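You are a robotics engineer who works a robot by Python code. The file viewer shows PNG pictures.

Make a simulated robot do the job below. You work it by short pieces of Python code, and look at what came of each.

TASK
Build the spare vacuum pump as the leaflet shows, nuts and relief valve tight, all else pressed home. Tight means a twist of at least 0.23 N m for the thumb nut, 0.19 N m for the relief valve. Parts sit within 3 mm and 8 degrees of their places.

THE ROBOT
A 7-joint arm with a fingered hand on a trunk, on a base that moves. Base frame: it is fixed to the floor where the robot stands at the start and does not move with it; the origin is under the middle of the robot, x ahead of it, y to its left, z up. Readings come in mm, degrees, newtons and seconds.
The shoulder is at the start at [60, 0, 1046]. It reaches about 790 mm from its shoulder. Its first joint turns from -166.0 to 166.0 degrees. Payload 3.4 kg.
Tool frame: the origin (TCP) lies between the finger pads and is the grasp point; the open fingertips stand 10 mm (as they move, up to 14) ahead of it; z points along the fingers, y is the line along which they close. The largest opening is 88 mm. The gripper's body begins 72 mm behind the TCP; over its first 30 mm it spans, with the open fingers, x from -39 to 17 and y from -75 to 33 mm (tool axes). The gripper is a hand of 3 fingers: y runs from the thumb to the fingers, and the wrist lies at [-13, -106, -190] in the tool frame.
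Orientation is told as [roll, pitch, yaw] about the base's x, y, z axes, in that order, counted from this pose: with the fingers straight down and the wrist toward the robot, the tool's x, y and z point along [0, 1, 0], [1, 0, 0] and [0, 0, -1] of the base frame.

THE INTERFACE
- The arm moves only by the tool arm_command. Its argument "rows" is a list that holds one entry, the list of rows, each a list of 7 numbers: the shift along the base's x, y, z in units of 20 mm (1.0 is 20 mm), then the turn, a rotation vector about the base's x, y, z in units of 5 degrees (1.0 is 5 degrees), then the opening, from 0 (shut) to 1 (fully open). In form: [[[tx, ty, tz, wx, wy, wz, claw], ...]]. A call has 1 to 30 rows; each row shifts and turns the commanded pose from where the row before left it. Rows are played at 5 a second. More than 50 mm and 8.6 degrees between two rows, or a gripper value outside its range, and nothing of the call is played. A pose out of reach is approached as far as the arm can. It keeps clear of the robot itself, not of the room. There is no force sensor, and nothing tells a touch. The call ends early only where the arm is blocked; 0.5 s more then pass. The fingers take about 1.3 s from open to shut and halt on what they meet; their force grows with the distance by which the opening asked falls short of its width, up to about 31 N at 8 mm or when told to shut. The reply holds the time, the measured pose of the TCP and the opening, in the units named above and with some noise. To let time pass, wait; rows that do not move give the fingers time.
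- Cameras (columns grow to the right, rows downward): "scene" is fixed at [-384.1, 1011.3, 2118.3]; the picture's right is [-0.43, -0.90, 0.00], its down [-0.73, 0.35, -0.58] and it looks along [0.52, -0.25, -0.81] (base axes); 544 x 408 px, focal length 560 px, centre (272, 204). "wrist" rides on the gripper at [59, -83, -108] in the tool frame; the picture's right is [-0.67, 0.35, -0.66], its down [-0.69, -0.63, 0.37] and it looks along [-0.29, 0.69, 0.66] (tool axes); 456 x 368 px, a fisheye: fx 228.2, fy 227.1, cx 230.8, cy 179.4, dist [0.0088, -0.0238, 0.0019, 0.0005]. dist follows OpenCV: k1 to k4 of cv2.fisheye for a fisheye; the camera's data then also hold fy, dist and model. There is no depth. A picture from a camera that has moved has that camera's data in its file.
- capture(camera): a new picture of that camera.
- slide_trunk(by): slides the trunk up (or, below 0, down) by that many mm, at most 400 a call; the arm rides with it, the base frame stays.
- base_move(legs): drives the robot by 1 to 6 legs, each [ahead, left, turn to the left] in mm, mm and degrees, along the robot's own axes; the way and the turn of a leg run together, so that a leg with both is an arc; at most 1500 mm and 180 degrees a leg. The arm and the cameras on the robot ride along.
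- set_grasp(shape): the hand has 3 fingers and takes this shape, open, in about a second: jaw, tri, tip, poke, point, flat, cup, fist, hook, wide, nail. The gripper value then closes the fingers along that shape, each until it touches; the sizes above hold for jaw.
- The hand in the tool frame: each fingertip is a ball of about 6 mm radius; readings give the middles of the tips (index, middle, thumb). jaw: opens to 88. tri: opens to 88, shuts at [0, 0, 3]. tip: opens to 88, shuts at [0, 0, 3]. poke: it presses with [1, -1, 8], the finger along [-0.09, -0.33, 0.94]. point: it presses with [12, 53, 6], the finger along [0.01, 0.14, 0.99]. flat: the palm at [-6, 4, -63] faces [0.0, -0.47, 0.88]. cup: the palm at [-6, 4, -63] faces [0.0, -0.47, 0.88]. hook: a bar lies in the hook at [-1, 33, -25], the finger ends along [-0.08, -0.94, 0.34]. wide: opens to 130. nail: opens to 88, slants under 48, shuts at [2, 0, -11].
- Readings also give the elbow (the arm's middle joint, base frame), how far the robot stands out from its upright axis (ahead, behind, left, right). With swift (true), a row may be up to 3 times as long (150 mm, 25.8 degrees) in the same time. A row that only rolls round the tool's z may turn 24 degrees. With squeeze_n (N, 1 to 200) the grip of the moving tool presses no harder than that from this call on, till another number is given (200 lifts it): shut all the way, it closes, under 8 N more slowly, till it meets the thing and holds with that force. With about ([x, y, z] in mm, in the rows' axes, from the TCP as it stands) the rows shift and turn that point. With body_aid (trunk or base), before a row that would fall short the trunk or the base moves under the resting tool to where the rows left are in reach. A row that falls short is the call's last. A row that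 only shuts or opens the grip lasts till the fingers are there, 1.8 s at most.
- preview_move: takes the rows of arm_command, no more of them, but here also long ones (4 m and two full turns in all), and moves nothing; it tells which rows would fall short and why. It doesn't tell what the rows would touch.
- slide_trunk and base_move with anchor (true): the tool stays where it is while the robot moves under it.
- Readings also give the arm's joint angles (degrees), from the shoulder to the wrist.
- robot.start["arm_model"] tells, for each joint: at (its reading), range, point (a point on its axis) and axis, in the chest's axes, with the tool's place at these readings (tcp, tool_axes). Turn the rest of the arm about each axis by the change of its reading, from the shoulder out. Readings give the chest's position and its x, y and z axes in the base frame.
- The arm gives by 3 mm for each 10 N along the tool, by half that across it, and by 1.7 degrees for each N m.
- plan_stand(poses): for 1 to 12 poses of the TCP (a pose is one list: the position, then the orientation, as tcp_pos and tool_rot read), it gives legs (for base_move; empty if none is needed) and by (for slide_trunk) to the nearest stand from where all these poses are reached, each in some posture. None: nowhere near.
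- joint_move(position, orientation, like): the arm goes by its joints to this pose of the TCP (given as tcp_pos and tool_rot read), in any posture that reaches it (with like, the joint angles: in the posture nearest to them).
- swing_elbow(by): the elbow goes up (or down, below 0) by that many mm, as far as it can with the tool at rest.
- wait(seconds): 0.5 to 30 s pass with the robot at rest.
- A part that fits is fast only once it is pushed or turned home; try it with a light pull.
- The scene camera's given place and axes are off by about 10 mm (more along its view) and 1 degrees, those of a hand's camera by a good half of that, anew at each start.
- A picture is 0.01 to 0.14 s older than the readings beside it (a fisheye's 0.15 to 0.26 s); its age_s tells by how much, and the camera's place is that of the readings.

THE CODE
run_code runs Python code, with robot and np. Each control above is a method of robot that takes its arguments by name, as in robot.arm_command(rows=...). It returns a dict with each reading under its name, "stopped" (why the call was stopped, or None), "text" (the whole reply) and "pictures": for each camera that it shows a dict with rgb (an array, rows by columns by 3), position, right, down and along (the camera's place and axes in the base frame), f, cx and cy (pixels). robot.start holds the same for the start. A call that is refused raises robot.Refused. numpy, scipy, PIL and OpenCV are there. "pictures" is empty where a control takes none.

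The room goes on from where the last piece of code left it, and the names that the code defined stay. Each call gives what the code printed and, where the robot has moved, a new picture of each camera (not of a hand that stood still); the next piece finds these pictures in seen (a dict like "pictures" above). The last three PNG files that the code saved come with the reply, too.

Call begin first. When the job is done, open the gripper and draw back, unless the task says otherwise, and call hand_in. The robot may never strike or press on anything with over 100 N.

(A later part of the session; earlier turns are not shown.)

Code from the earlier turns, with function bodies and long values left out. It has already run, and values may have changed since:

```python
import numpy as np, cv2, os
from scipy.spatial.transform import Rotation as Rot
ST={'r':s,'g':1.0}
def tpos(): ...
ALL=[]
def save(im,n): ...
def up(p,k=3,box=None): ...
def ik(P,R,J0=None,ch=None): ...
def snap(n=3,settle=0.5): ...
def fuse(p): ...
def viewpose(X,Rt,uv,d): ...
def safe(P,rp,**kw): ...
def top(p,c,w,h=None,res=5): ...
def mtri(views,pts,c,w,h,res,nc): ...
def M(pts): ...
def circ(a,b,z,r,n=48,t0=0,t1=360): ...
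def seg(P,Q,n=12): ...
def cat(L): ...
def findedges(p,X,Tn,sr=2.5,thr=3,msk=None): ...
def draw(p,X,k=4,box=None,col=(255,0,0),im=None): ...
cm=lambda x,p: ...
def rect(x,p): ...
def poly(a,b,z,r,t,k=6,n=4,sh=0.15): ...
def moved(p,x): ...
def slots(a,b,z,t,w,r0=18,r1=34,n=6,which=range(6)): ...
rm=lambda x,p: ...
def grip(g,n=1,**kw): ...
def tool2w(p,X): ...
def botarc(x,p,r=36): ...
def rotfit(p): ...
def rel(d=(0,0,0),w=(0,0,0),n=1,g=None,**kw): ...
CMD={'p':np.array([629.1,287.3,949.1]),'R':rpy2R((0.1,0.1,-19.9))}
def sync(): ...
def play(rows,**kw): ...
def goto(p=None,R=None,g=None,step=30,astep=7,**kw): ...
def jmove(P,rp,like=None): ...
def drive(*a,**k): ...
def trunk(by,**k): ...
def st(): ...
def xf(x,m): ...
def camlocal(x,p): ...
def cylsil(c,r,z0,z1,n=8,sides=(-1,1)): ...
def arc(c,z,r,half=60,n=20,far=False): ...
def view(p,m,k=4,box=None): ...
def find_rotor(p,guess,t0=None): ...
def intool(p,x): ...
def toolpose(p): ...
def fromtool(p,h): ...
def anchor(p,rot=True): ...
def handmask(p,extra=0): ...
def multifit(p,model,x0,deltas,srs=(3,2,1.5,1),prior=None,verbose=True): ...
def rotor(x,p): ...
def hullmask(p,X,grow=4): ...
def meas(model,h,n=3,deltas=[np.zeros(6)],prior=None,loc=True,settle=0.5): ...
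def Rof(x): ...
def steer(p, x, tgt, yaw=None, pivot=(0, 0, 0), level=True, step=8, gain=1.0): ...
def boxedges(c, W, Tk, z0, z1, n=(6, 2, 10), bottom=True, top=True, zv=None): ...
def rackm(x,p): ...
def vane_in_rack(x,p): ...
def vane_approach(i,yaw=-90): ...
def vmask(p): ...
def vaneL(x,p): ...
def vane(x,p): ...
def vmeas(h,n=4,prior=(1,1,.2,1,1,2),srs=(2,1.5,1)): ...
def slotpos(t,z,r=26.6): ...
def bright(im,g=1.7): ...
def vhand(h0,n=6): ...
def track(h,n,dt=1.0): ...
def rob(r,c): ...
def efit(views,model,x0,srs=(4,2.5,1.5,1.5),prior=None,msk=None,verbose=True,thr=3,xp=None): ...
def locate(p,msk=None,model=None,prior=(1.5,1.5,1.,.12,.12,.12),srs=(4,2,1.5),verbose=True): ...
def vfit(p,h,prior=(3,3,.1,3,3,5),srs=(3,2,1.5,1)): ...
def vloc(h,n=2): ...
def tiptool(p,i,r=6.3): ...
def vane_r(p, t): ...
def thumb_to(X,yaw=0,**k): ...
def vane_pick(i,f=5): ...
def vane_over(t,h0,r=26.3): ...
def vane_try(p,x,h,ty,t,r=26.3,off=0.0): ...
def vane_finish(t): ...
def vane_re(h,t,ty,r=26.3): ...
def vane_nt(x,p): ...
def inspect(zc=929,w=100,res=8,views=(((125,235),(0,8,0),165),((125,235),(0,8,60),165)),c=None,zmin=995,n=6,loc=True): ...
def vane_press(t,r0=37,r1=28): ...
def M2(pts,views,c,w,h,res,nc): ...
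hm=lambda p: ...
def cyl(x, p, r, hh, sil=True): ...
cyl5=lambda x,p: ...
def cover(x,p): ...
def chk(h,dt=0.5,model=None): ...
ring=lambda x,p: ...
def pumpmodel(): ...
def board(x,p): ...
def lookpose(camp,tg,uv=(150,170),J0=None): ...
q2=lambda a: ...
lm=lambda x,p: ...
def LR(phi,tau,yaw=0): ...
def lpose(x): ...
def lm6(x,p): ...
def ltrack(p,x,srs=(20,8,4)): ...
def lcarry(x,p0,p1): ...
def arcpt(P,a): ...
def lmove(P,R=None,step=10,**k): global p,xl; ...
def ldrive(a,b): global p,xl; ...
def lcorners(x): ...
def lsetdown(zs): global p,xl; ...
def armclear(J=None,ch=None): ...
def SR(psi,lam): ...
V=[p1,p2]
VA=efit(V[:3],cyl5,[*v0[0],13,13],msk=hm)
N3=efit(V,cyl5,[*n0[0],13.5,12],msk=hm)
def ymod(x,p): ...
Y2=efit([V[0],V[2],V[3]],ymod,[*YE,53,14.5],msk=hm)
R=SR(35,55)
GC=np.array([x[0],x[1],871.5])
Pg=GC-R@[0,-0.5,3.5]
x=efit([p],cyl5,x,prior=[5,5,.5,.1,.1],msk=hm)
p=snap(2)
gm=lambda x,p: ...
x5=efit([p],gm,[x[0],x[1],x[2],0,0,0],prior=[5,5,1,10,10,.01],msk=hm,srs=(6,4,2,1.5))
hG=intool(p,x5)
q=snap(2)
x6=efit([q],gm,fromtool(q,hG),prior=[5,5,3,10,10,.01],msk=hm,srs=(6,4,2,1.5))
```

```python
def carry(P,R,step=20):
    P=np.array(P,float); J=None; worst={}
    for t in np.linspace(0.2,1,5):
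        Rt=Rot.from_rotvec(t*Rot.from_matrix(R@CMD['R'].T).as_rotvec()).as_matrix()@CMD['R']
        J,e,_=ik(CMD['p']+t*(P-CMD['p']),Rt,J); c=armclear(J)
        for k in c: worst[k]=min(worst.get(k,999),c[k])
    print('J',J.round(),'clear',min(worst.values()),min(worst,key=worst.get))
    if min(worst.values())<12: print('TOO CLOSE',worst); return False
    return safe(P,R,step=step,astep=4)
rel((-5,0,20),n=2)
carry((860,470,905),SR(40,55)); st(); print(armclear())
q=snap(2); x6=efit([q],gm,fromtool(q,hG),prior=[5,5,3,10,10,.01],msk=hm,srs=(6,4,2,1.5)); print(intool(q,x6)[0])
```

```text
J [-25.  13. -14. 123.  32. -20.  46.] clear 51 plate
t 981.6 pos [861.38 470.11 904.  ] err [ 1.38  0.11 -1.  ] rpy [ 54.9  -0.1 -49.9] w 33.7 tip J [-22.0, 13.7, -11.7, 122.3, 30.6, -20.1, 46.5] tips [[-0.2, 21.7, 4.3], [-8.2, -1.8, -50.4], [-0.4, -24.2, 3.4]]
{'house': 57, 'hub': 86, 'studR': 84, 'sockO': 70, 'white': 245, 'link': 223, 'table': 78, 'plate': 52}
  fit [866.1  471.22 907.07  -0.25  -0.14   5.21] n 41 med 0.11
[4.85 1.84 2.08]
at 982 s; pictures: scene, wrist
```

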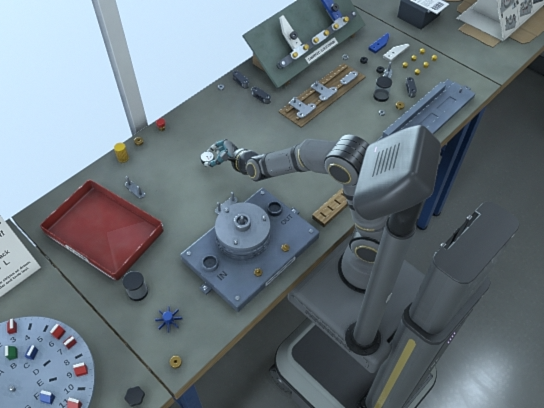

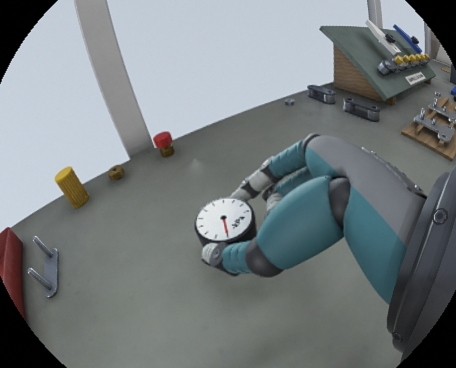

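```python
goto((860,470,877),step=10)
for i in range(4):
    rel((0,0,-1.5)); q=snap(2); x6=efit([q],gm,fromtool(q,hG),prior=[5,5,3,10,10,.01],msk=hm,verbose=False); print(tpos(),q['fp'],x6[:5],intool(q,x6)[0],q['tips'][[0,2]].tolist())
```

```text
[861.06 468.95 874.3 ] [861.87 469.24 875.02] [866.5  470.74 877.78  -0.27  -0.15] [4.84 1.84 2.1 ] [[-0.2, 21.7, 4.3], [-0.4, -24.2, 3.4]]
[860.93 469.74 874.1 ] [861.16 470.41 873.8 ] [865.64 471.92 877.27   0.27  -0.52] [5.37 1.74 1.61] [[-0.2, 21.7, 4.3], [-0.4, -24.2, 3.4]]
[861.73 469.02 872.3 ] [861.64 469.67 872.79] [865.62 471.45 877.65  -0.67  -0.17] [6.37 1.23 0.66] [[0.7, 23.2, 4.3], [1.0, -24.2, 3.2]]
[861.71 468.7  872.  ] [861.63 469.33 872.5 ] [865.4  471.55 877.85  -0.87   0.03] [6.85 0.76 0.49] [[1.7, 22.7, 2.6], [0.4, -24.4, 3.0]]
at 987 s; pictures: scene, wrist
```

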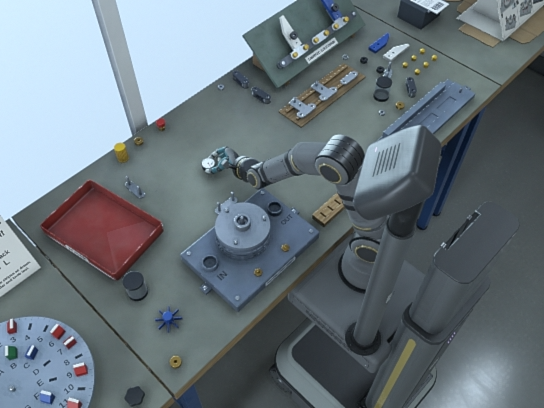

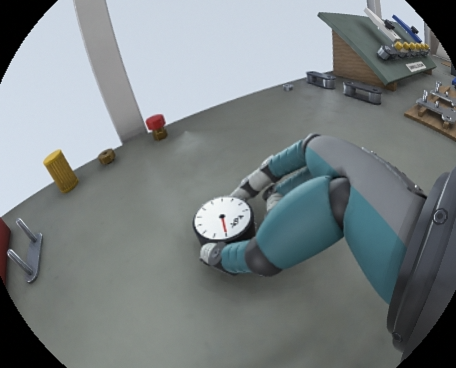

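```python
rel((0,0,1)); grip(0.45,2); grip(0.62,3); st()
rel((-8,-6,40),n=3); q=snap(2); GS=efit([q],cyl5,[865.5,471.5,877.7,18.3,19.4],prior=[5,5,.3,.1,.1],msk=hm)
R=SR(42,55)
carry((960,450,930),R)
grip(0.52)
VC=np.array([VA[0],VA[1],877.]); Pg=VC-R@[0,-0.8,3.5]
carry(Pg-R@[0,0,20]+[0,0,15],R); p=snap(3); st()
x=efit([p],cyl5,VA,prior=[5,5,.5,.1,.1],msk=hm)
save(view(p,cyl5(x,p),4,(120,120,400,340)),'a.png')
```

```text
t 989.9 pos [860.33 469.01 871.3 ] err [ 0.33 -0.99 -0.7 ] rpy [ 55.   -0.1 -49.8] w 58.8 tip J [-21.8, 18.9, -11.6, 123.1, 23.2, -25.1, 55.2] tips [[-0.3, 33.1, 4.4], [-8.4, -2.5, -39.6], [-0.5, -35.9, 2.7]]
  fit [866.17 470.77 877.73  18.33  19.4 ] n 30 med 0.08
J [-14.  28. -10.  96.  21.  -6.  53.] clear 67 plate
J [-13.  59. -19.  50.  25.  11.  59.] clear 77 plate
t 997.1 pos [1078.95  452.07  904.9 ] err [ 2.52 -0.57 -0.58] rpy [ 55.2   0.1 -47.9] w 46.4 tip J [-12.2, 60.2, -18.3, 47.8, 24.2, 11.3, 59.0] tips [[0.0, 29.1, 4.3], [-8.1, -3.0, -38.9], [-0.2, -29.7, 2.8]]
  fit [1090.46  465.67  883.56   13.73   12.77] n 41 med 0.19
at 997 s; pictures: scene, wrist, a.png
```

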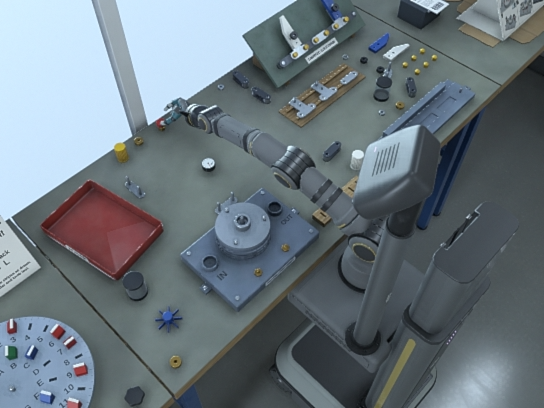

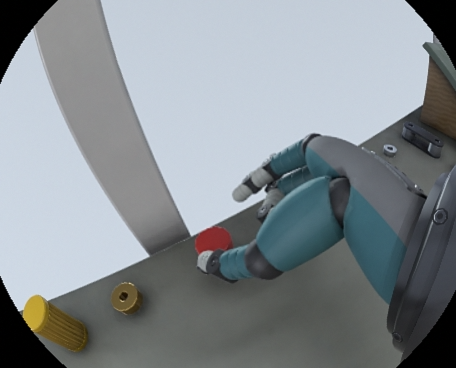

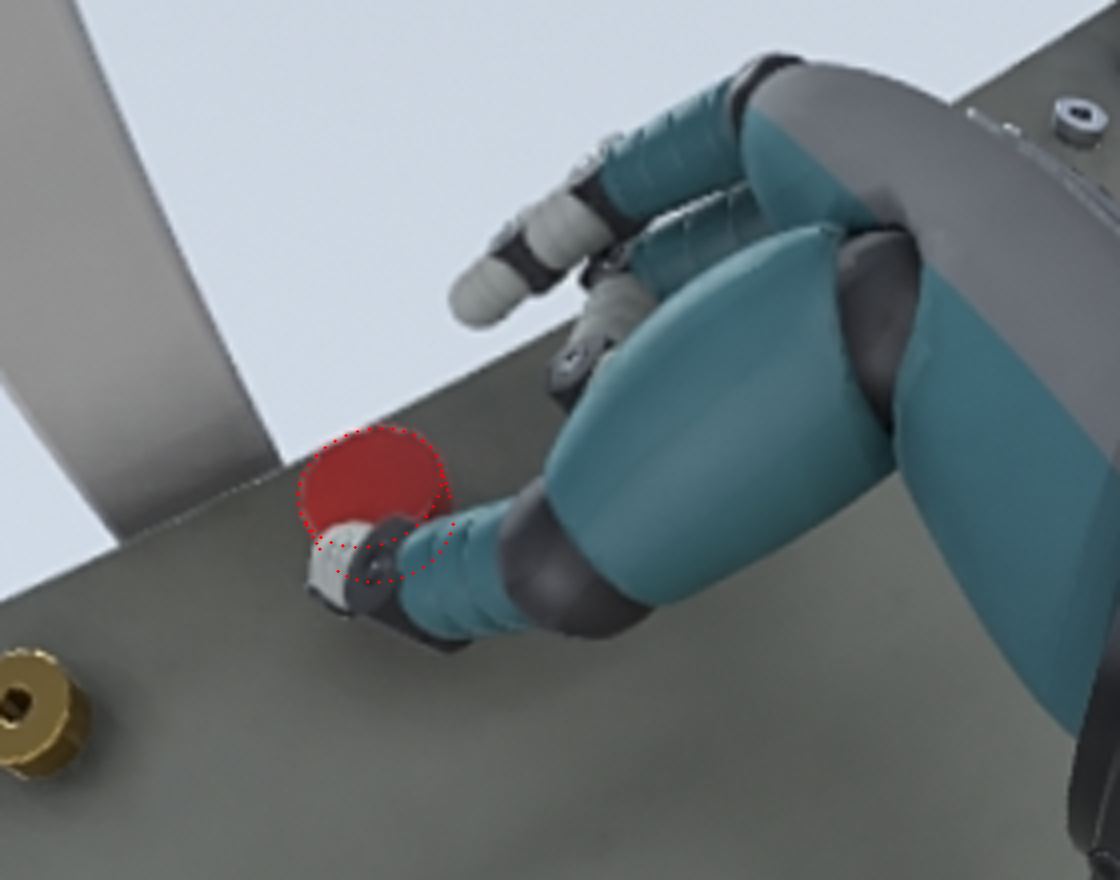

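```python
def centre(xm,dz,model=cyl5,prior=(5,5,.5,.1,.1),n=4,tol=0.9,off=(0,0,0)):
    for i in range(n):
        p=snap(2); xm=efit([p],model,xm,prior=list(prior),msk=hm,verbose=False)
        tp,Rp=toolpose(p); t=p['tips']; ft=t[0] if ST['r']['shape'] in('tip','nail') else (t[0]+t[1])/2
        mid=tp+Rp@((ft+t[2])/2); d=xm[:3]+[0,0,dz]+Rp@np.array(off,float)-mid; print('  part',xm[:3],'d',d,'tips',t[[0,2]].tolist())
        if np.abs(d).max()<tol or i==n-1: break
        rel(d*(1 if np.linalg.norm(d)>4 else 0.75),n=int(np.ceil(np.linalg.norm(d)/8)))
    return p,xm
anchor(p,False); goto(Pg+[0,0,3],R,step=8)
p,x=centre(x,-6.2)
grip(0.40,2); p,x=centre(x,-6.2)
save(view(p,cyl5(x,p),6,(160,160,330,310)),'a.png')
```

```text
part [1090.73  465.06  883.62] d [ 0.89 -0.01 -2.33] tips [[0.0, 29.1, 4.3], [-0.2, -29.7, 2.8]]
  part [1090.6   465.81  883.38] d [-0.18  0.21  0.57] tips [[0.0, 29.1, 4.3], [-0.2, -29.7, 2.8]]
  part [1090.64  465.8   883.27] d [0.11 0.09 0.45] tips [[-0.6, 23.1, 3.6], [0.3, -24.2, 3.3]]
at 1002 s; pictures: scene, wrist, a.png
```

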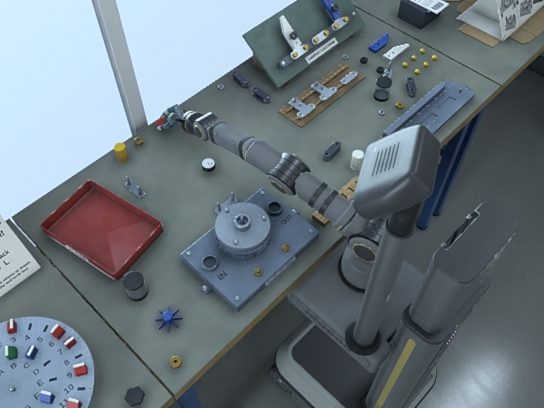

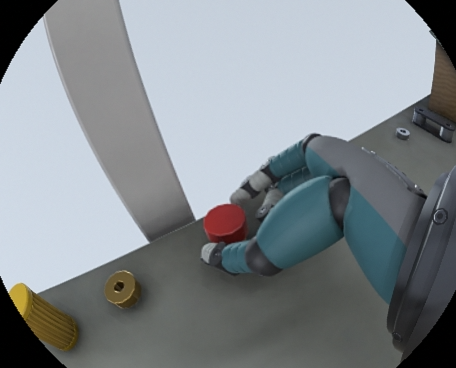

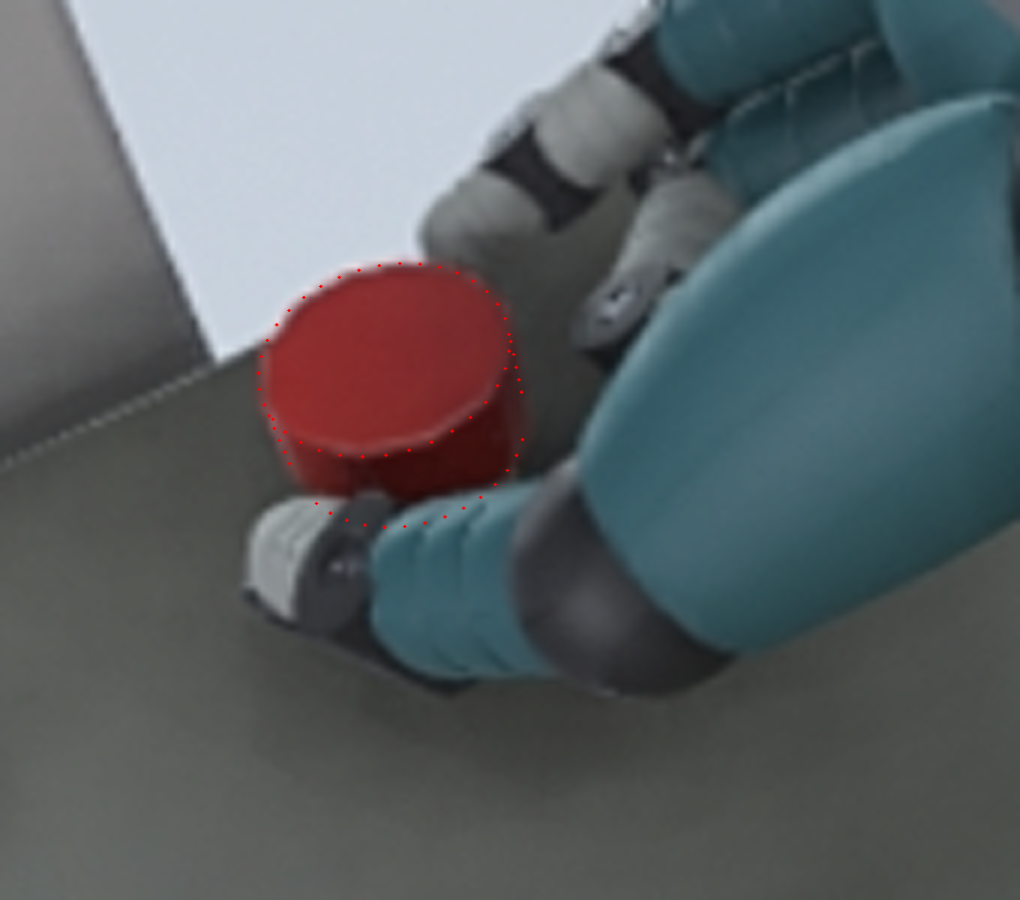

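```python
grip(0.0,1,squeeze_n=7); grip(0.0,3); st()
p=snap(2)
vm=lambda x,p:cyl(x,p,13.65,12.8)
x5=efit([p],vm,[x[0],x[1],x[2],0,0,0],prior=[5,5,1,10,10,.01],msk=hm,srs=(6,4,2,1.5))
hV=intool(p,x5); print(hV[0], p['tips'],p['fp'])
rel((0,0,12),n=3); q=snap(2); st()
x6=efit([q],vm,fromtool(q,hV),prior=[5,5,3,10,10,.01],msk=hm,srs=(6,4,2,1.5)); print(intool(q,x6)[0])
save(np.hstack([view(p,vm(x5,p),5,(160,160,310,300)),view(q,vm(x6,q),5,(160,160,310,300))]),'a.png')
```

```text
t 1004.0 pos [1088.63  463.4   878.7 ] err [-0.65 -0.2  -1.56] rpy [ 55.2   0.1 -47.9] w 21.9 tip J [-13.3, 66.9, -21.4, 41.1, 24.6, 11.7, 62.7] tips [[-0.1, 15.7, 3.7], [-6.7, -1.4, -49.5], [0.3, -17.7, 2.4]]
  fit [1089.86  465.43  883.86   -0.07    2.01   -0.  ] n 39 med 0.17
[ 5.39 -0.82 -1.24] [[ -0.1  15.7   3.7]
 [ -6.7  -1.4 -49.5]
 [  0.3 -17.7   2.4]] [1088.87  463.45  878.72]
t 1006.1 pos [1089.06  462.28  891.1 ] err [-0.21 -1.32 -1.16] rpy [ 55.2   0.1 -47.9] w 21.8 tip J [-13.4, 66.2, -22.1, 40.3, 24.5, 13.4, 63.2] tips [[-0.1, 15.7, 3.7], [-6.7, -1.4, -49.5], [0.3, -17.7, 2.4]]
  fit [1089.34  464.99  896.49   -2.8     2.37   -0.04] n 38 med 0.21
[ 5.49 -1.3  -1.97]
at 1006 s; pictures: scene, wrist, a.png
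```

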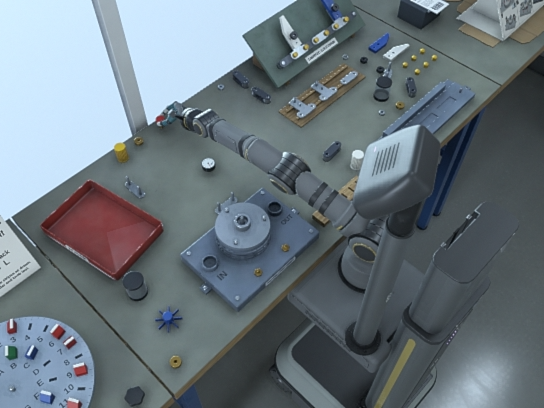

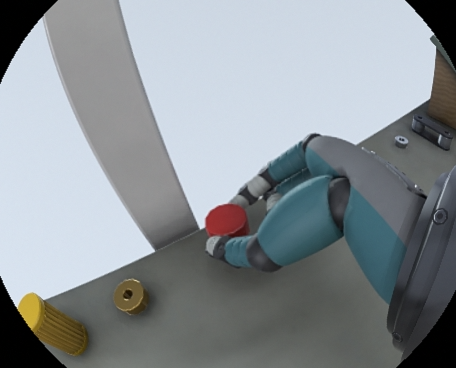

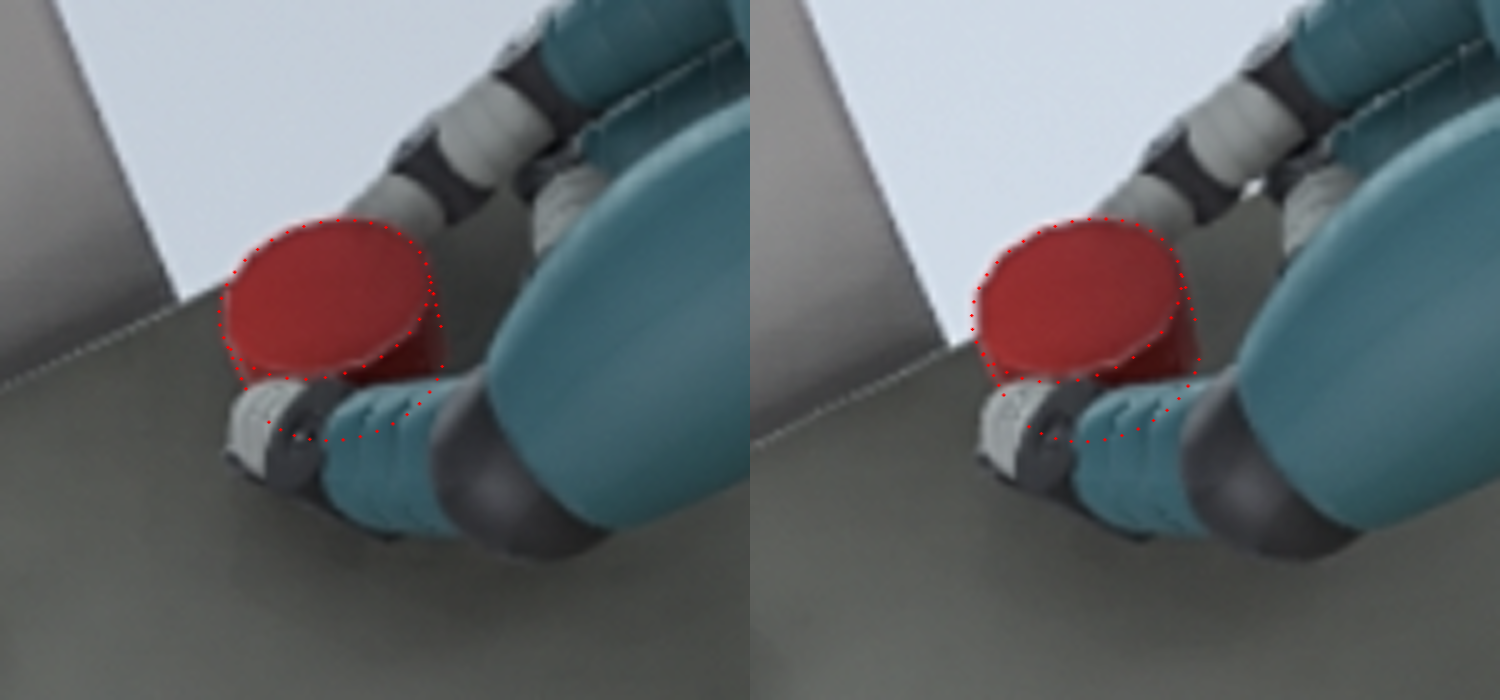

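```python
def lower(model,h,z0,n=5,dz=1.2):
    goto((*CMD['p'][:2],z0),step=10); zs=[]
    for i in range(n):
        if i: rel((0,0,-dz))
        q=snap(2); x6=efit([q],model,fromtool(q,h),prior=[5,5,1.5,10,10,.01],msk=hm,verbose=False); t=intool(q,x6)[0]
        print(q['fp'],x6[:5],t,q['tips'][[0,2]].tolist())
        if i==0: t0=t; tip0=q['tips'][[0,2]]
        elif (q['fR']@(t-t0))[2]>0.7 or np.abs(q['tips'][[0,2]]-tip0).max()>0.9: print('touch'); break
    return q,x6
rel((-5,0,25),n=2)
carry((865,385,910),SR(38,55))
q,x6=lower(vm,hV,881)
```

```text
J [  5.  12.   4. 123.   8. -18.  60.] clear 75 plate
[864.4  386.12 880.54] [866.68 386.87 884.93  -2.23  -0.35] [ 4.89  0.81 -0.66] [[-0.1, 15.7, 3.7], [-0.6, -18.0, 2.2]]
[863.71 383.59 880.12] [866.22 384.46 884.41  -2.6   -0.88] [ 4.95  0.86 -0.39] [[-0.1, 15.7, 3.7], [-0.6, -18.0, 2.2]]
[863.52 384.11 877.56] [865.43 385.41 883.17  -2.66  -0.48] [ 5.92  0.16 -1.31] [[-0.1, 15.7, 3.7], [1.3, -18.6, 2.0]]
touch
at 1014 s; pictures: scene, wrist
```

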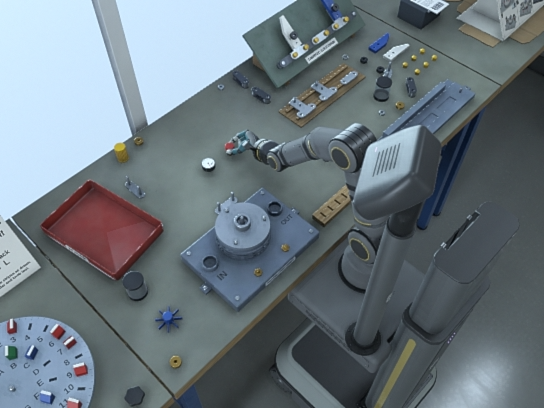

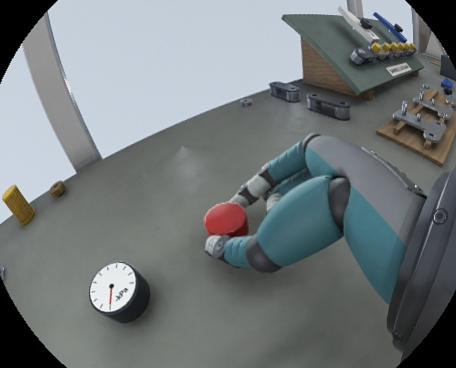

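```python
grip(0.30,3); grip(0.5,3); st()
q=snap(2); VS=efit([q],cyl5,[*x6[:2],883.2,13.65,12.8],prior=[5,5,.3,.1,.1],msk=hm)
rel((-5,-4,45),n=4)
q=snap(2)
R=SR(47,55)
carry((990,470,945),R)
NC=np.array([N3[0],N3[1],861.]); Pg=NC-R@[0,-0.8,3.5]
carry(Pg-R@[0,0,25]+[0,0,18],R); p=snap(3); st(); print(armclear())
def nutm(x,p): 
    return xf(np.r_[x[:3],0,0,0],cat([circ(0,0,0,x[3],36),circ(0,0,0,x[4],12)]))
x=efit([p],nutm,[1090.6,551.5,866,13.3,3.7],prior=[5,5,.5,.5,.3],msk=hm)
save(view(p,nutm(x,p),6,(140,170,310,320)),'a.png')
J,e,_=ik(Pg,R); print(J,e,armclear(J))
```

```text
t 1016.1 pos [863.69 382.34 875.1 ] err [-1.31 -2.66 -3.5 ] rpy [ 55.1  -0.2 -51.9] w 44.2 tip J [4.9, 17.3, 2.6, 123.8, 5.0, -24.0, 62.7] tips [[0.4, 28.1, 2.7], [-7.6, -2.9, -40.3], [0.2, -29.6, 3.1]]
  fit [865.73 384.87 883.28  13.68  12.84] n 60 med 0.23
J [-7. 33. -2. 84. 14. -0. 55.] clear 86 table
J [-19.  64. -20.  43.  18.  13.  69.] clear 62 studR
t 1022.8 pos [1075.1   534.01  892.4 ] err [-0.26 -0.33 -2.95] rpy [ 54.8   0.1 -42.9] w 44.2 tip J [-18.5, 64.6, -19.6, 42.0, 17.0, 13.0, 68.5] tips [[0.4, 28.1, 2.7], [-7.6, -2.9, -40.3], [0.2, -29.6, 3.1]]
{'house': 65, 'hub': 72, 'studR': 62, 'sockO': 89, 'white': 229, 'link': 244, 'table': 66, 'plate': 69}
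  fit [1091.66  552.4   866.03   13.45    3.84] n 48 med 0.15
[-18.46  77.09 -26.03  25.18  17.33  17.57  76.44] 0.195658951942143 {'house': 22, 'hub': 51, 'studR': 31, 'sockO': 37, 'white': 218, 'link': 220, 'table': 36, 'plate': 42}
at 1023 s; pictures: scene, wrist, a.png
```

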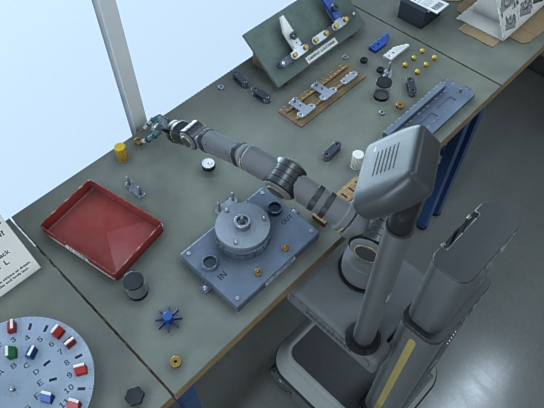

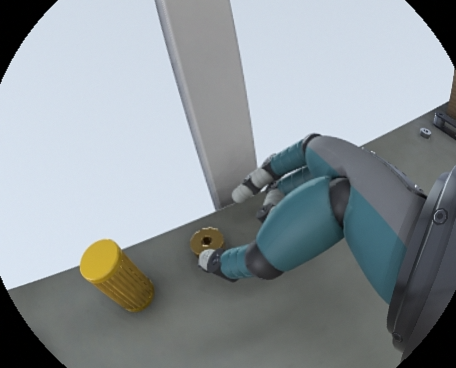

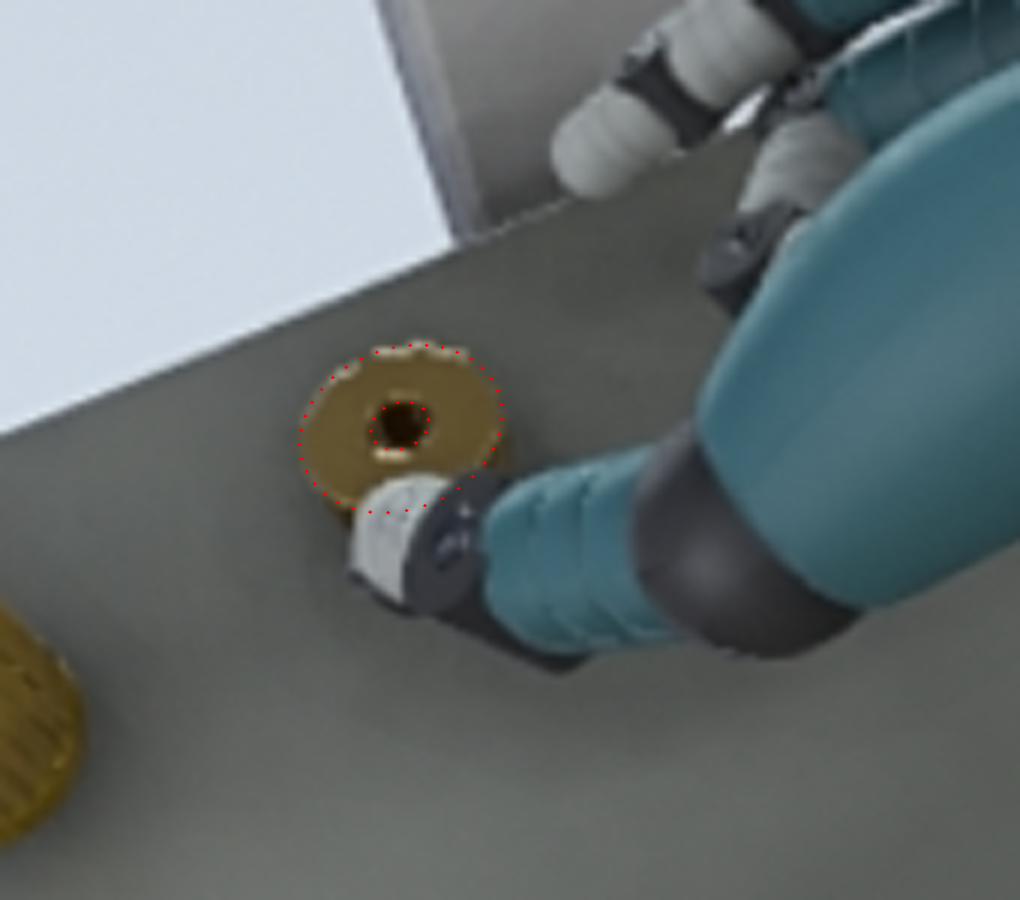

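```python
x=efit(V+[p,ALL[-4]][:1],nutm,x,prior=[5,5,5,.5,.3],msk=hm)
R=SR(46,57); Pg=np.array([x[0],x[1],x[2]-4.5])-R@[0,-0.8,3.5]
anchor(p,False); carry(Pg+[0,0,6],R,step=8); print(armclear())
p,x=centre(x,-4.5,model=nutm,prior=(5,5,.3,.1,.1))
st(); print(armclear())
save(view(p,nutm(x,p),6,(160,160,330,310)),'a.png')
```

```text
fit [1091.14  552.23  865.52   12.78    3.53] n 240 med 0.24
J [-20.  75. -27.  29.  18.  15.  78.] clear 24 house
{'house': 25, 'hub': 51, 'studR': 31, 'sockO': 43, 'white': 220, 'link': 224, 'table': 37, 'plate': 45}
  part [1091.24  551.37  865.79] d [ 0.65  1.29 -6.61] tips [[0.4, 28.1, 2.7], [0.2, -29.6, 3.1]]
  part [1091.14  551.91  865.78] d [-0.42 -0.56  0.26] tips [[0.4, 28.1, 2.7], [0.2, -29.6, 3.1]]
t 1026.6 pos [1090.11  549.32  861.7 ] err [-0.22 -1.53 -0.62] rpy [ 56.9   0.  -43.6] w 44.2 tip J [-18.8, 77.0, -26.2, 26.9, 17.8, 14.7, 77.5] tips [[0.4, 28.1, 2.7], [-7.6, -2.9, -40.3], [0.2, -29.6, 3.1]]
{'house': 20, 'hub': 50, 'studR': 29, 'sockO': 38, 'white': 218, 'link': 222, 'table': 30, 'plate': 42}
at 1027 s; pictures: scene, wrist, a.png
```

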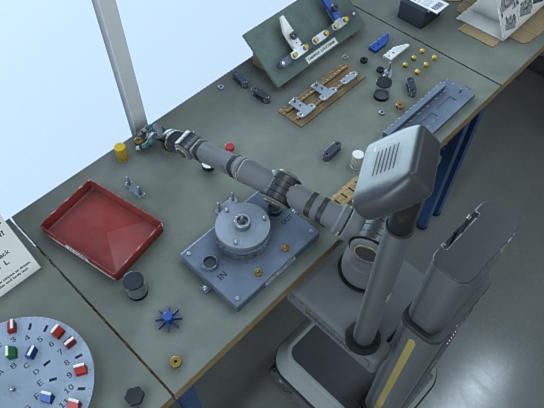

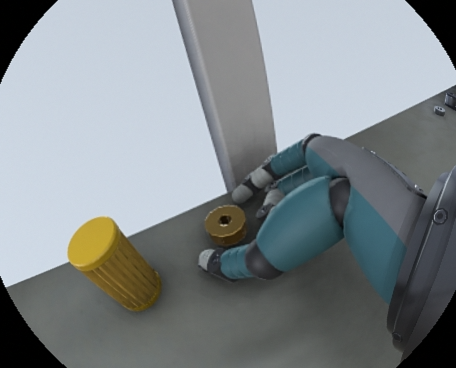

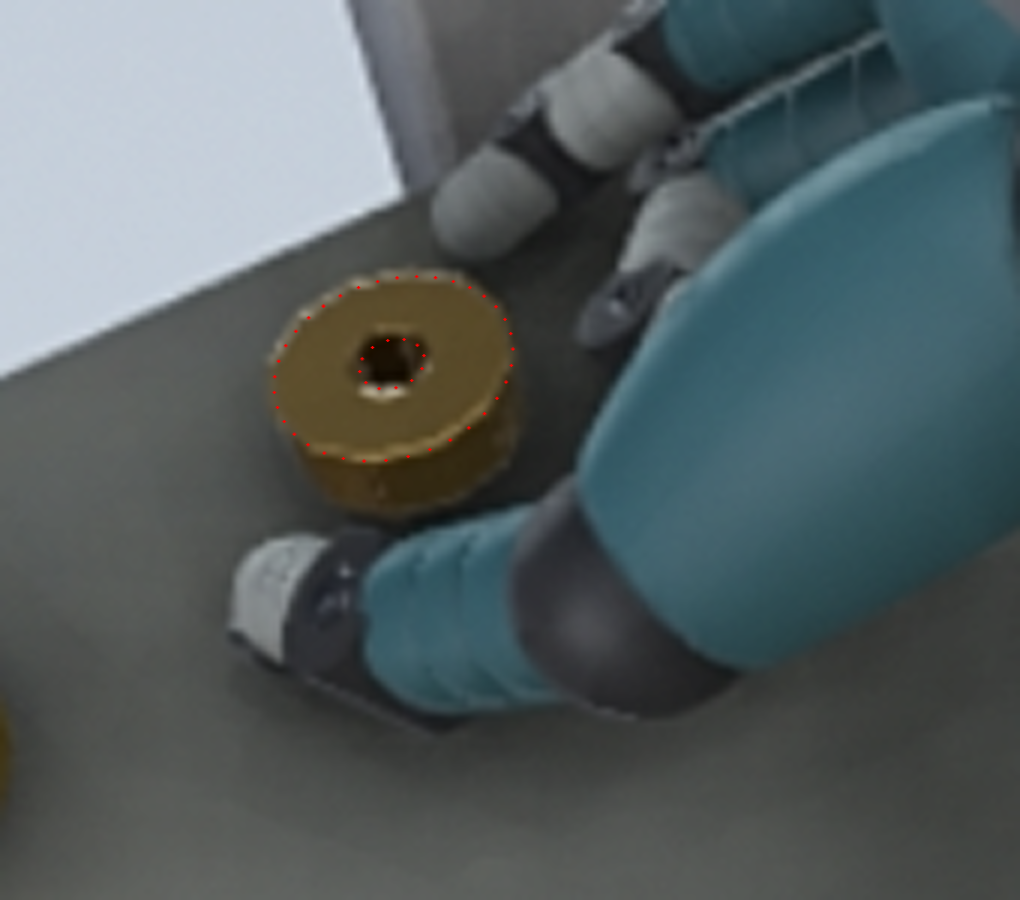

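```python
grip(0.38,2); grip(0.0,1,squeeze_n=7); grip(0.0,3); st()
p=snap(2)
def nm(x,p):
    c=camlocal(x,p); return xf(x,cat([circ(0,0,0,13.2,36),circ(0,0,0,3.8,12),arc(c,-10,13.2,65,14),cylsil(c,13.2,-9,-1,4)]))
x5=efit([p],nm,[x[0],x[1],x[2],0,0,0],prior=[5,5,.7,5,5,.01],msk=hm,srs=(6,4,2,1.5))
hN=intool(p,x5); print(hN[0], p['tips'],p['fp'])
rel((-2,-1,12),n=3); q=snap(2); st()
x6=efit([q],nm,fromtool(q,hN),prior=[5,5,3,10,10,.01],msk=hm,srs=(6,4,2,1.5)); print(intool(q,x6)[0])
save(np.hstack([view(p,nm(x5,p),5,(160,160,310,300)),view(q,nm(x6,q),5,(160,160,310,300))]),'a.png')
```

```text
t 1029.8 pos [1090.11  549.32  861.7 ] err [-0.22 -1.53 -0.62] rpy [ 56.9   0.  -43.6] w 21.1 tip J [-18.8, 76.9, -26.2, 26.9, 17.8, 14.7, 77.5] tips [[0.5, 16.6, 3.6], [-7.7, -1.8, -49.4], [0.4, -18.0, 2.8]]
  fit [1091.91  551.56  865.26   -1.72    0.63    0.  ] n 50 med 0.2
[3.63 0.14 0.23] [[  0.5  16.6   3.6]
 [ -7.7  -1.8 -49.4]
 [  0.4 -18.    2.8]] [1090.31  550.07  862.34]
t 1031.8 pos [1089.35  549.29  873.  ] err [ 1.02 -0.57 -1.32] rpy [ 56.8   0.  -43.5] w 21.1 tip J [-19.1, 74.7, -25.6, 29.0, 17.8, 14.9, 76.6] tips [[0.5, 16.6, 3.6], [-7.7, -1.8, -49.4], [0.4, -18.0, 2.8]]
  fit [1090.57  550.8   876.3    -2.1    -0.9     0.06] n 50 med 0.18
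[3.61 0.33 0.22]
at 1032 s; pictures: scene, wrist, a.png
```

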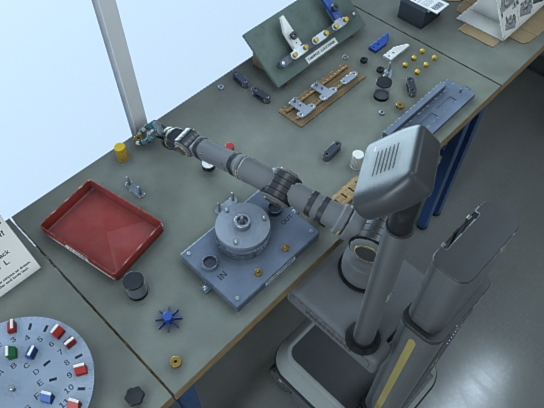

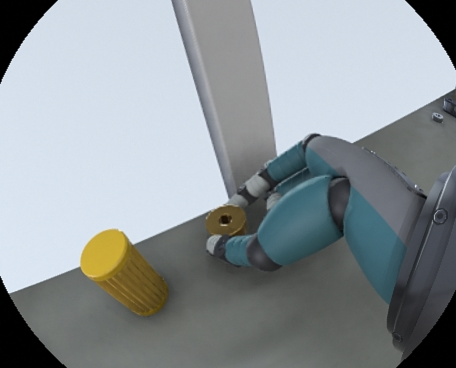

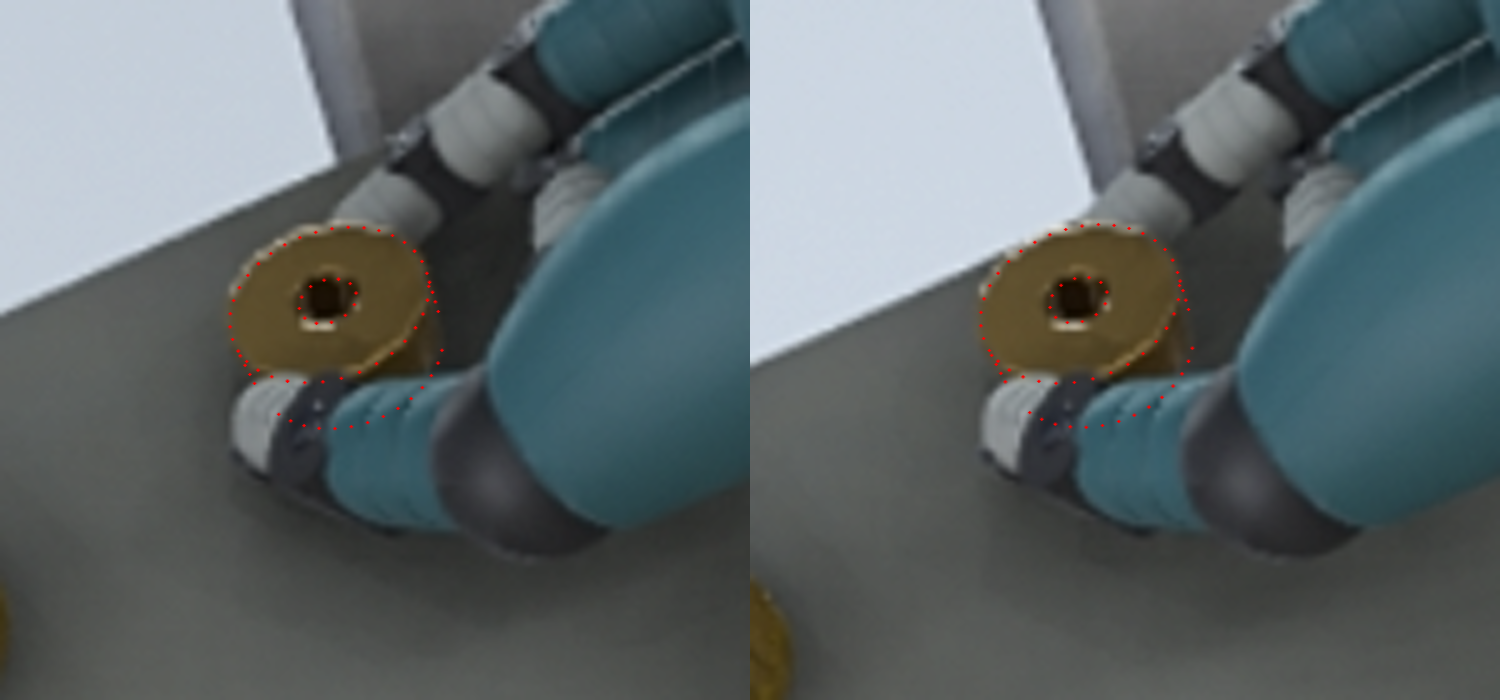

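```python
carry((1060,520,925),SR(46,57))
carry((870,300,925),SR(33,57))
q,x6=lower(nm,hN,865,n=6)
grip(0.30,3); grip(0.5,3); st()
q=snap(2); NS=efit([q],nutm,[*x6[:2],x6[2],13.2,3.8],prior=[5,5,.3,.1,.1],msk=hm)
rel((-5,-4,60),n=4)
```

```text
J [-19.  54. -17.  55.  17.   8.  67.] clear 44 studR
J [ 23.  13.  10. 120. -11. -17.  75.] clear 86 table
[870.1  298.85 865.31] [872.68 298.86 867.69  -5.91  -2.6 ] [3.17 1.41 0.53] [[0.1, 16.5, 3.6], [0.4, -17.3, 2.2]]
[870.02 298.62 864.01] [873.12 298.63 866.02  -4.45  -2.45] [3.1 1.7 1.1] [[0.1, 16.5, 3.6], [0.5, -17.4, 1.9]]
[869.93 298.93 862.43] [873.83 298.7  864.02  -4.7   -2.97] [3.04 2.32 1.77] [[0.1, 16.5, 3.6], [0.5, -17.4, 1.9]]
[869.71 299.02 861.78] [872.24 300.09 865.62   1.95  -2.03] [4.69 0.5  0.18] [[0.1, 16.5, 3.6], [0.3, -18.5, 2.9]]
touch
t 1045.7 pos [869.42 297.99 860.3 ] err [-0.58 -2.01 -1.1 ] rpy [ 57.1  -0.2 -56.9] w 42.6 tip J [20.7, 23.1, 7.0, 120.8, -8.3, -28.0, 71.0] tips [[-0.3, 27.6, 3.9], [-7.5, -2.8, -40.3], [-0.2, -29.2, 1.5]]
  fit [871.84 300.18 865.93  13.44   3.9 ] n 49 med 0.16
at 1048 s; pictures: scene, wrist
```

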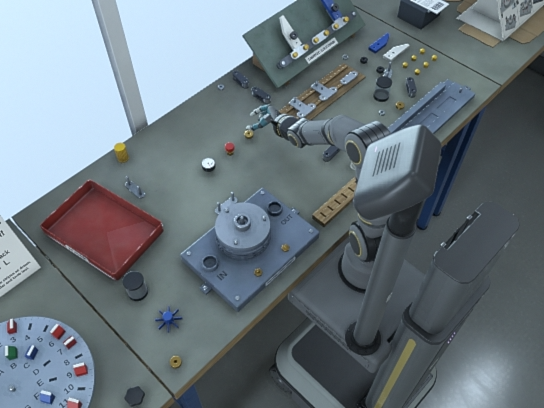

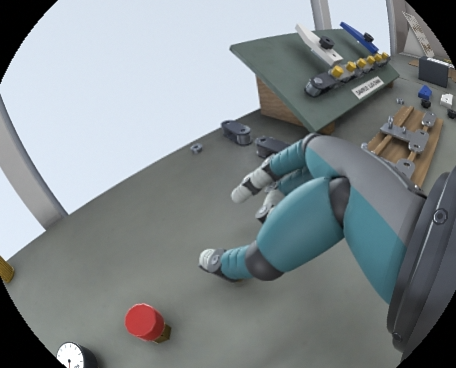

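```python
YC=np.array([1076.3,620.5,896.])
for lam in (57,62,67):
  for psi in (45,50,55,60):
    R=SR(psi,lam); J,e,_=ik(YC-R@[0,-.8,3.5],R,[-20,70,-20,35,15,12,75]); c=armclear(J)
    print(lam,psi,J.round(),round(e,1),min(c.values()),min(c,key=c.get))
```

```text
57 45 [-25.  81. -40.  14.  14.  27.  97.] 1.3 -3 house
57 50 [-22.  80. -29.  14.  14.  25.  85.] 0.4 3 house
57 55 [-19.  79. -17.  14.  13.  23.  72.] 1.4 10 house
57 60 [-17.  77. -11.  19.  23.  21.  55.] 5.4 21 house
62 45 [-30.  75. -40.  31.  16.  14.  97.] 0.1 2 studR
62 50 [-25.  73. -26.  31.  16.  11.  82.] 0.0 18 studR
62 55 [-19.  72. -10.  29.  15.  11.  67.] 0.0 30 house
62 60 [-13.  76.   4.  22.  14.  15.  53.] 0.2 29 house
67 45 [-33.  74. -42.  37.  21.   6.  97.] 0.1 -1 hub
67 50 [-25.  71. -22.  38.  18.   3.  80.] 0.0 23 studR
67 55 [-16.  70.  -1.  36.  14.   2.  62.] 0.0 39 house
67 60 [-9. 74. 18. 31. 11.  6. 46.] 0.1 45 house
at 1048 s; pictures: none, as the robot has not moved
```

```python
R=SR(55,66); grip(0.58)
carry((980,450,965),SR(48,62))
carry((1035,560,950),R); st(); print(armclear())
Pg=YC-R@[0,-.8,3.5]
carry(Pg-R@[0,0,35]+[0,0,5],R); p=snap(3); st(); print(armclear())
x=efit([p],ymod,Y2,prior=[5,5,.5,.1,.3,.1],msk=hm)
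save(view(p,ymod(x,p),5,(130,140,330,320)),'a.png')
J,e,_=ik(Pg,R); print(J,e,armclear(J))
```

```text
J [ 11.  30.  16.  90. -10.  -7.  73.] clear 87 table
J [-3. 48. 13. 66. -8. -4. 73.] clear 86 table
t 1052.7 pos [1036.06  558.11  949.5 ] err [ 1.06 -1.89 -0.5 ] rpy [ 66.   -0.  -34.9] w 51.9 tip J [-1.8, 48.7, 14.6, 65.0, -8.4, -3.4, 71.6] tips [[0.3, 31.0, 4.2], [-7.5, -2.8, -40.3], [0.6, -31.4, 3.4]]
{'house': 131, 'hub': 141, 'studR': 138, 'sockO': 152, 'white': 223, 'link': 248, 'table': 86, 'plate': 92}
J [-10.  58.   6.  53.  -4.  -2.  73.] clear 67 table
t 1054.8 pos [1057.41  589.2   915.6 ] err [ 0.62 -2.03 -1.06] rpy [ 66.   -0.  -34.9] w 51.9 tip J [-9.4, 58.8, 7.7, 52.7, -4.7, -2.1, 72.6] tips [[0.3, 31.0, 4.2], [-7.5, -2.8, -40.3], [0.6, -31.4, 3.4]]
{'house': 90, 'hub': 98, 'studR': 92, 'sockO': 112, 'white': 222, 'link': 239, 'table': 65, 'plate': 78}
  fit [1074.59  620.95  907.57   15.97   53.76   15.47] n 58 med 0.18
[-15.48  70.13   0.53  35.19  -0.86   3.57  75.32] 0.039747236424336585 {'house': 41, 'hub': 56, 'studR': 43, 'sockO': 64, 'white': 222, 'link': 232, 'table': 47, 'plate': 57}
at 1055 s; pictures: scene, wrist, a.png
```

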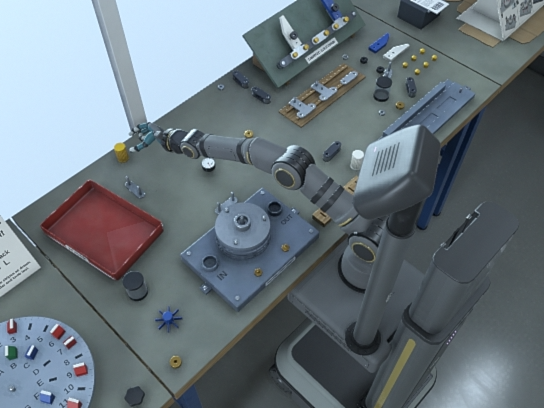

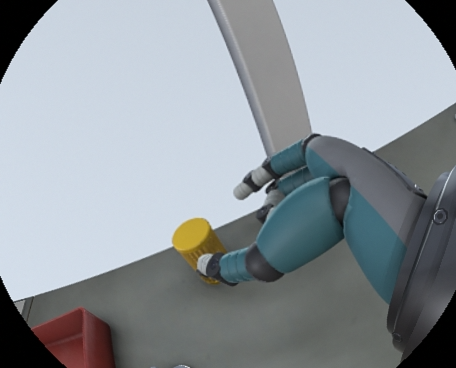

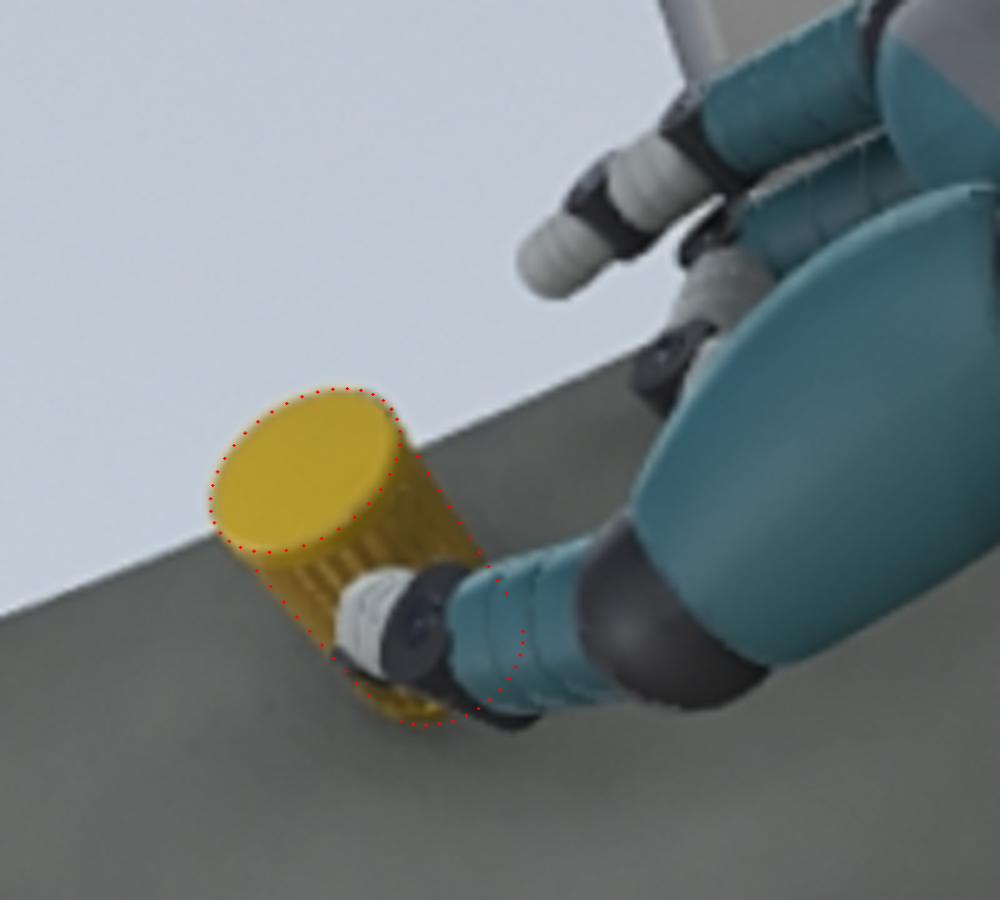

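```python
anchor(p,False); Pg=np.array([x[0],x[1],x[2]-11])-R@[0,-.3,3.5]
carry(Pg-R@[0,0,2],R,step=10)
pr=(5,5,.3,.1,.1,.1)
p,x=centre(x,-11,model=ymod,prior=pr)
grip(0.44,2); p,x=centre(x,-11,model=ymod,prior=pr); print(armclear())
grip(0.0,1,squeeze_n=6); grip(0.0,3); st()
def fm(x,p):
    c=camlocal(x,p); return xf(x,cat([circ(0,0,0,16,36),arc(c,-53.8,15.4,65,14),cylsil(c,15.4,-52,-8,12)]))
p=snap(2); x5=efit([p],fm,[x[0],x[1],x[2],0,0,0],prior=[5,5,.7,5,5,.01],msk=hm,srs=(6,4,2,1.5))
hY=intool(p,x5); print(hY[0], p['tips'],p['fp'])
rel((-2,-1,12),n=3); q=snap(2); st()
x6=efit([q],fm,fromtool(q,hY),prior=[5,5,3,10,10,.01],msk=hm,srs=(6,4,2,1.5)); print(intool(q,x6)[0])
save(np.hstack([view(p,fm(x5,p),5,(160,160,310,310)),view(q,fm(x6,q),5,(160,160,310,310))]),'a.png')
```

```text
J [-15.  68.   0.  38.  -1.   2.  76.] clear 47 house
  part [1075.15  622.77  907.78] d [ 1.13  2.1  -0.4 ] tips [[0.3, 31.0, 4.2], [0.6, -31.4, 3.4]]
  part [1074.35  621.78  907.51] d [-0.38  0.68 -0.3 ] tips [[0.3, 31.0, 4.2], [0.6, -31.4, 3.4]]
  part [1074.52  621.82  907.48] d [ 0.45  0.95 -0.07] tips [[0.0, 24.9, 4.2], [0.0, -26.1, 2.6]]
  part [1075.03  622.36  907.7 ] d [ 0.66  0.32 -0.67] tips [[0.0, 24.9, 4.2], [0.0, -26.1, 2.6]]
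{'house': 42, 'hub': 56, 'studR': 44, 'sockO': 66, 'white': 223, 'link': 233, 'table': 47, 'plate': 57}
t 1062.4 pos [1072.72  619.03  898.2 ] err [-0.41  0.08 -0.25] rpy [ 65.9   0.  -34.9] w 27.2 tip J [-15.4, 69.5, 0.9, 36.3, -1.4, 3.2, 75.4] tips [[0.2, 17.9, 2.7], [-6.8, -1.9, -49.2], [0.1, -22.4, 1.7]]
  fit [1073.74  624.74  906.95   -2.75   -2.51   -0.  ] n 51 med 0.17
[ 9.46 -2.67  1.2 ] [[  0.2  17.9   2.7]
 [ -6.8  -1.9 -49.2]
 [  0.1 -22.4   1.7]] [1073.09  619.15  898.81]
t 1064.5 pos [1070.85  618.02  911.  ] err [-0.29  0.07  0.55] rpy [ 65.9   0.  -34.9] w 27.2 tip J [-15.4, 67.5, 0.8, 37.4, -1.2, 4.0, 75.4] tips [[0.2, 17.9, 2.7], [-6.8, -1.9, -49.2], [0.1, -22.4, 1.7]]
  fit [1074.59  625.    917.68   -4.74   -4.     -0.01] n 51 med 0.16
[ 8.27 -1.1   4.34]
at 1065 s; pictures: scene, wrist, a.png
```

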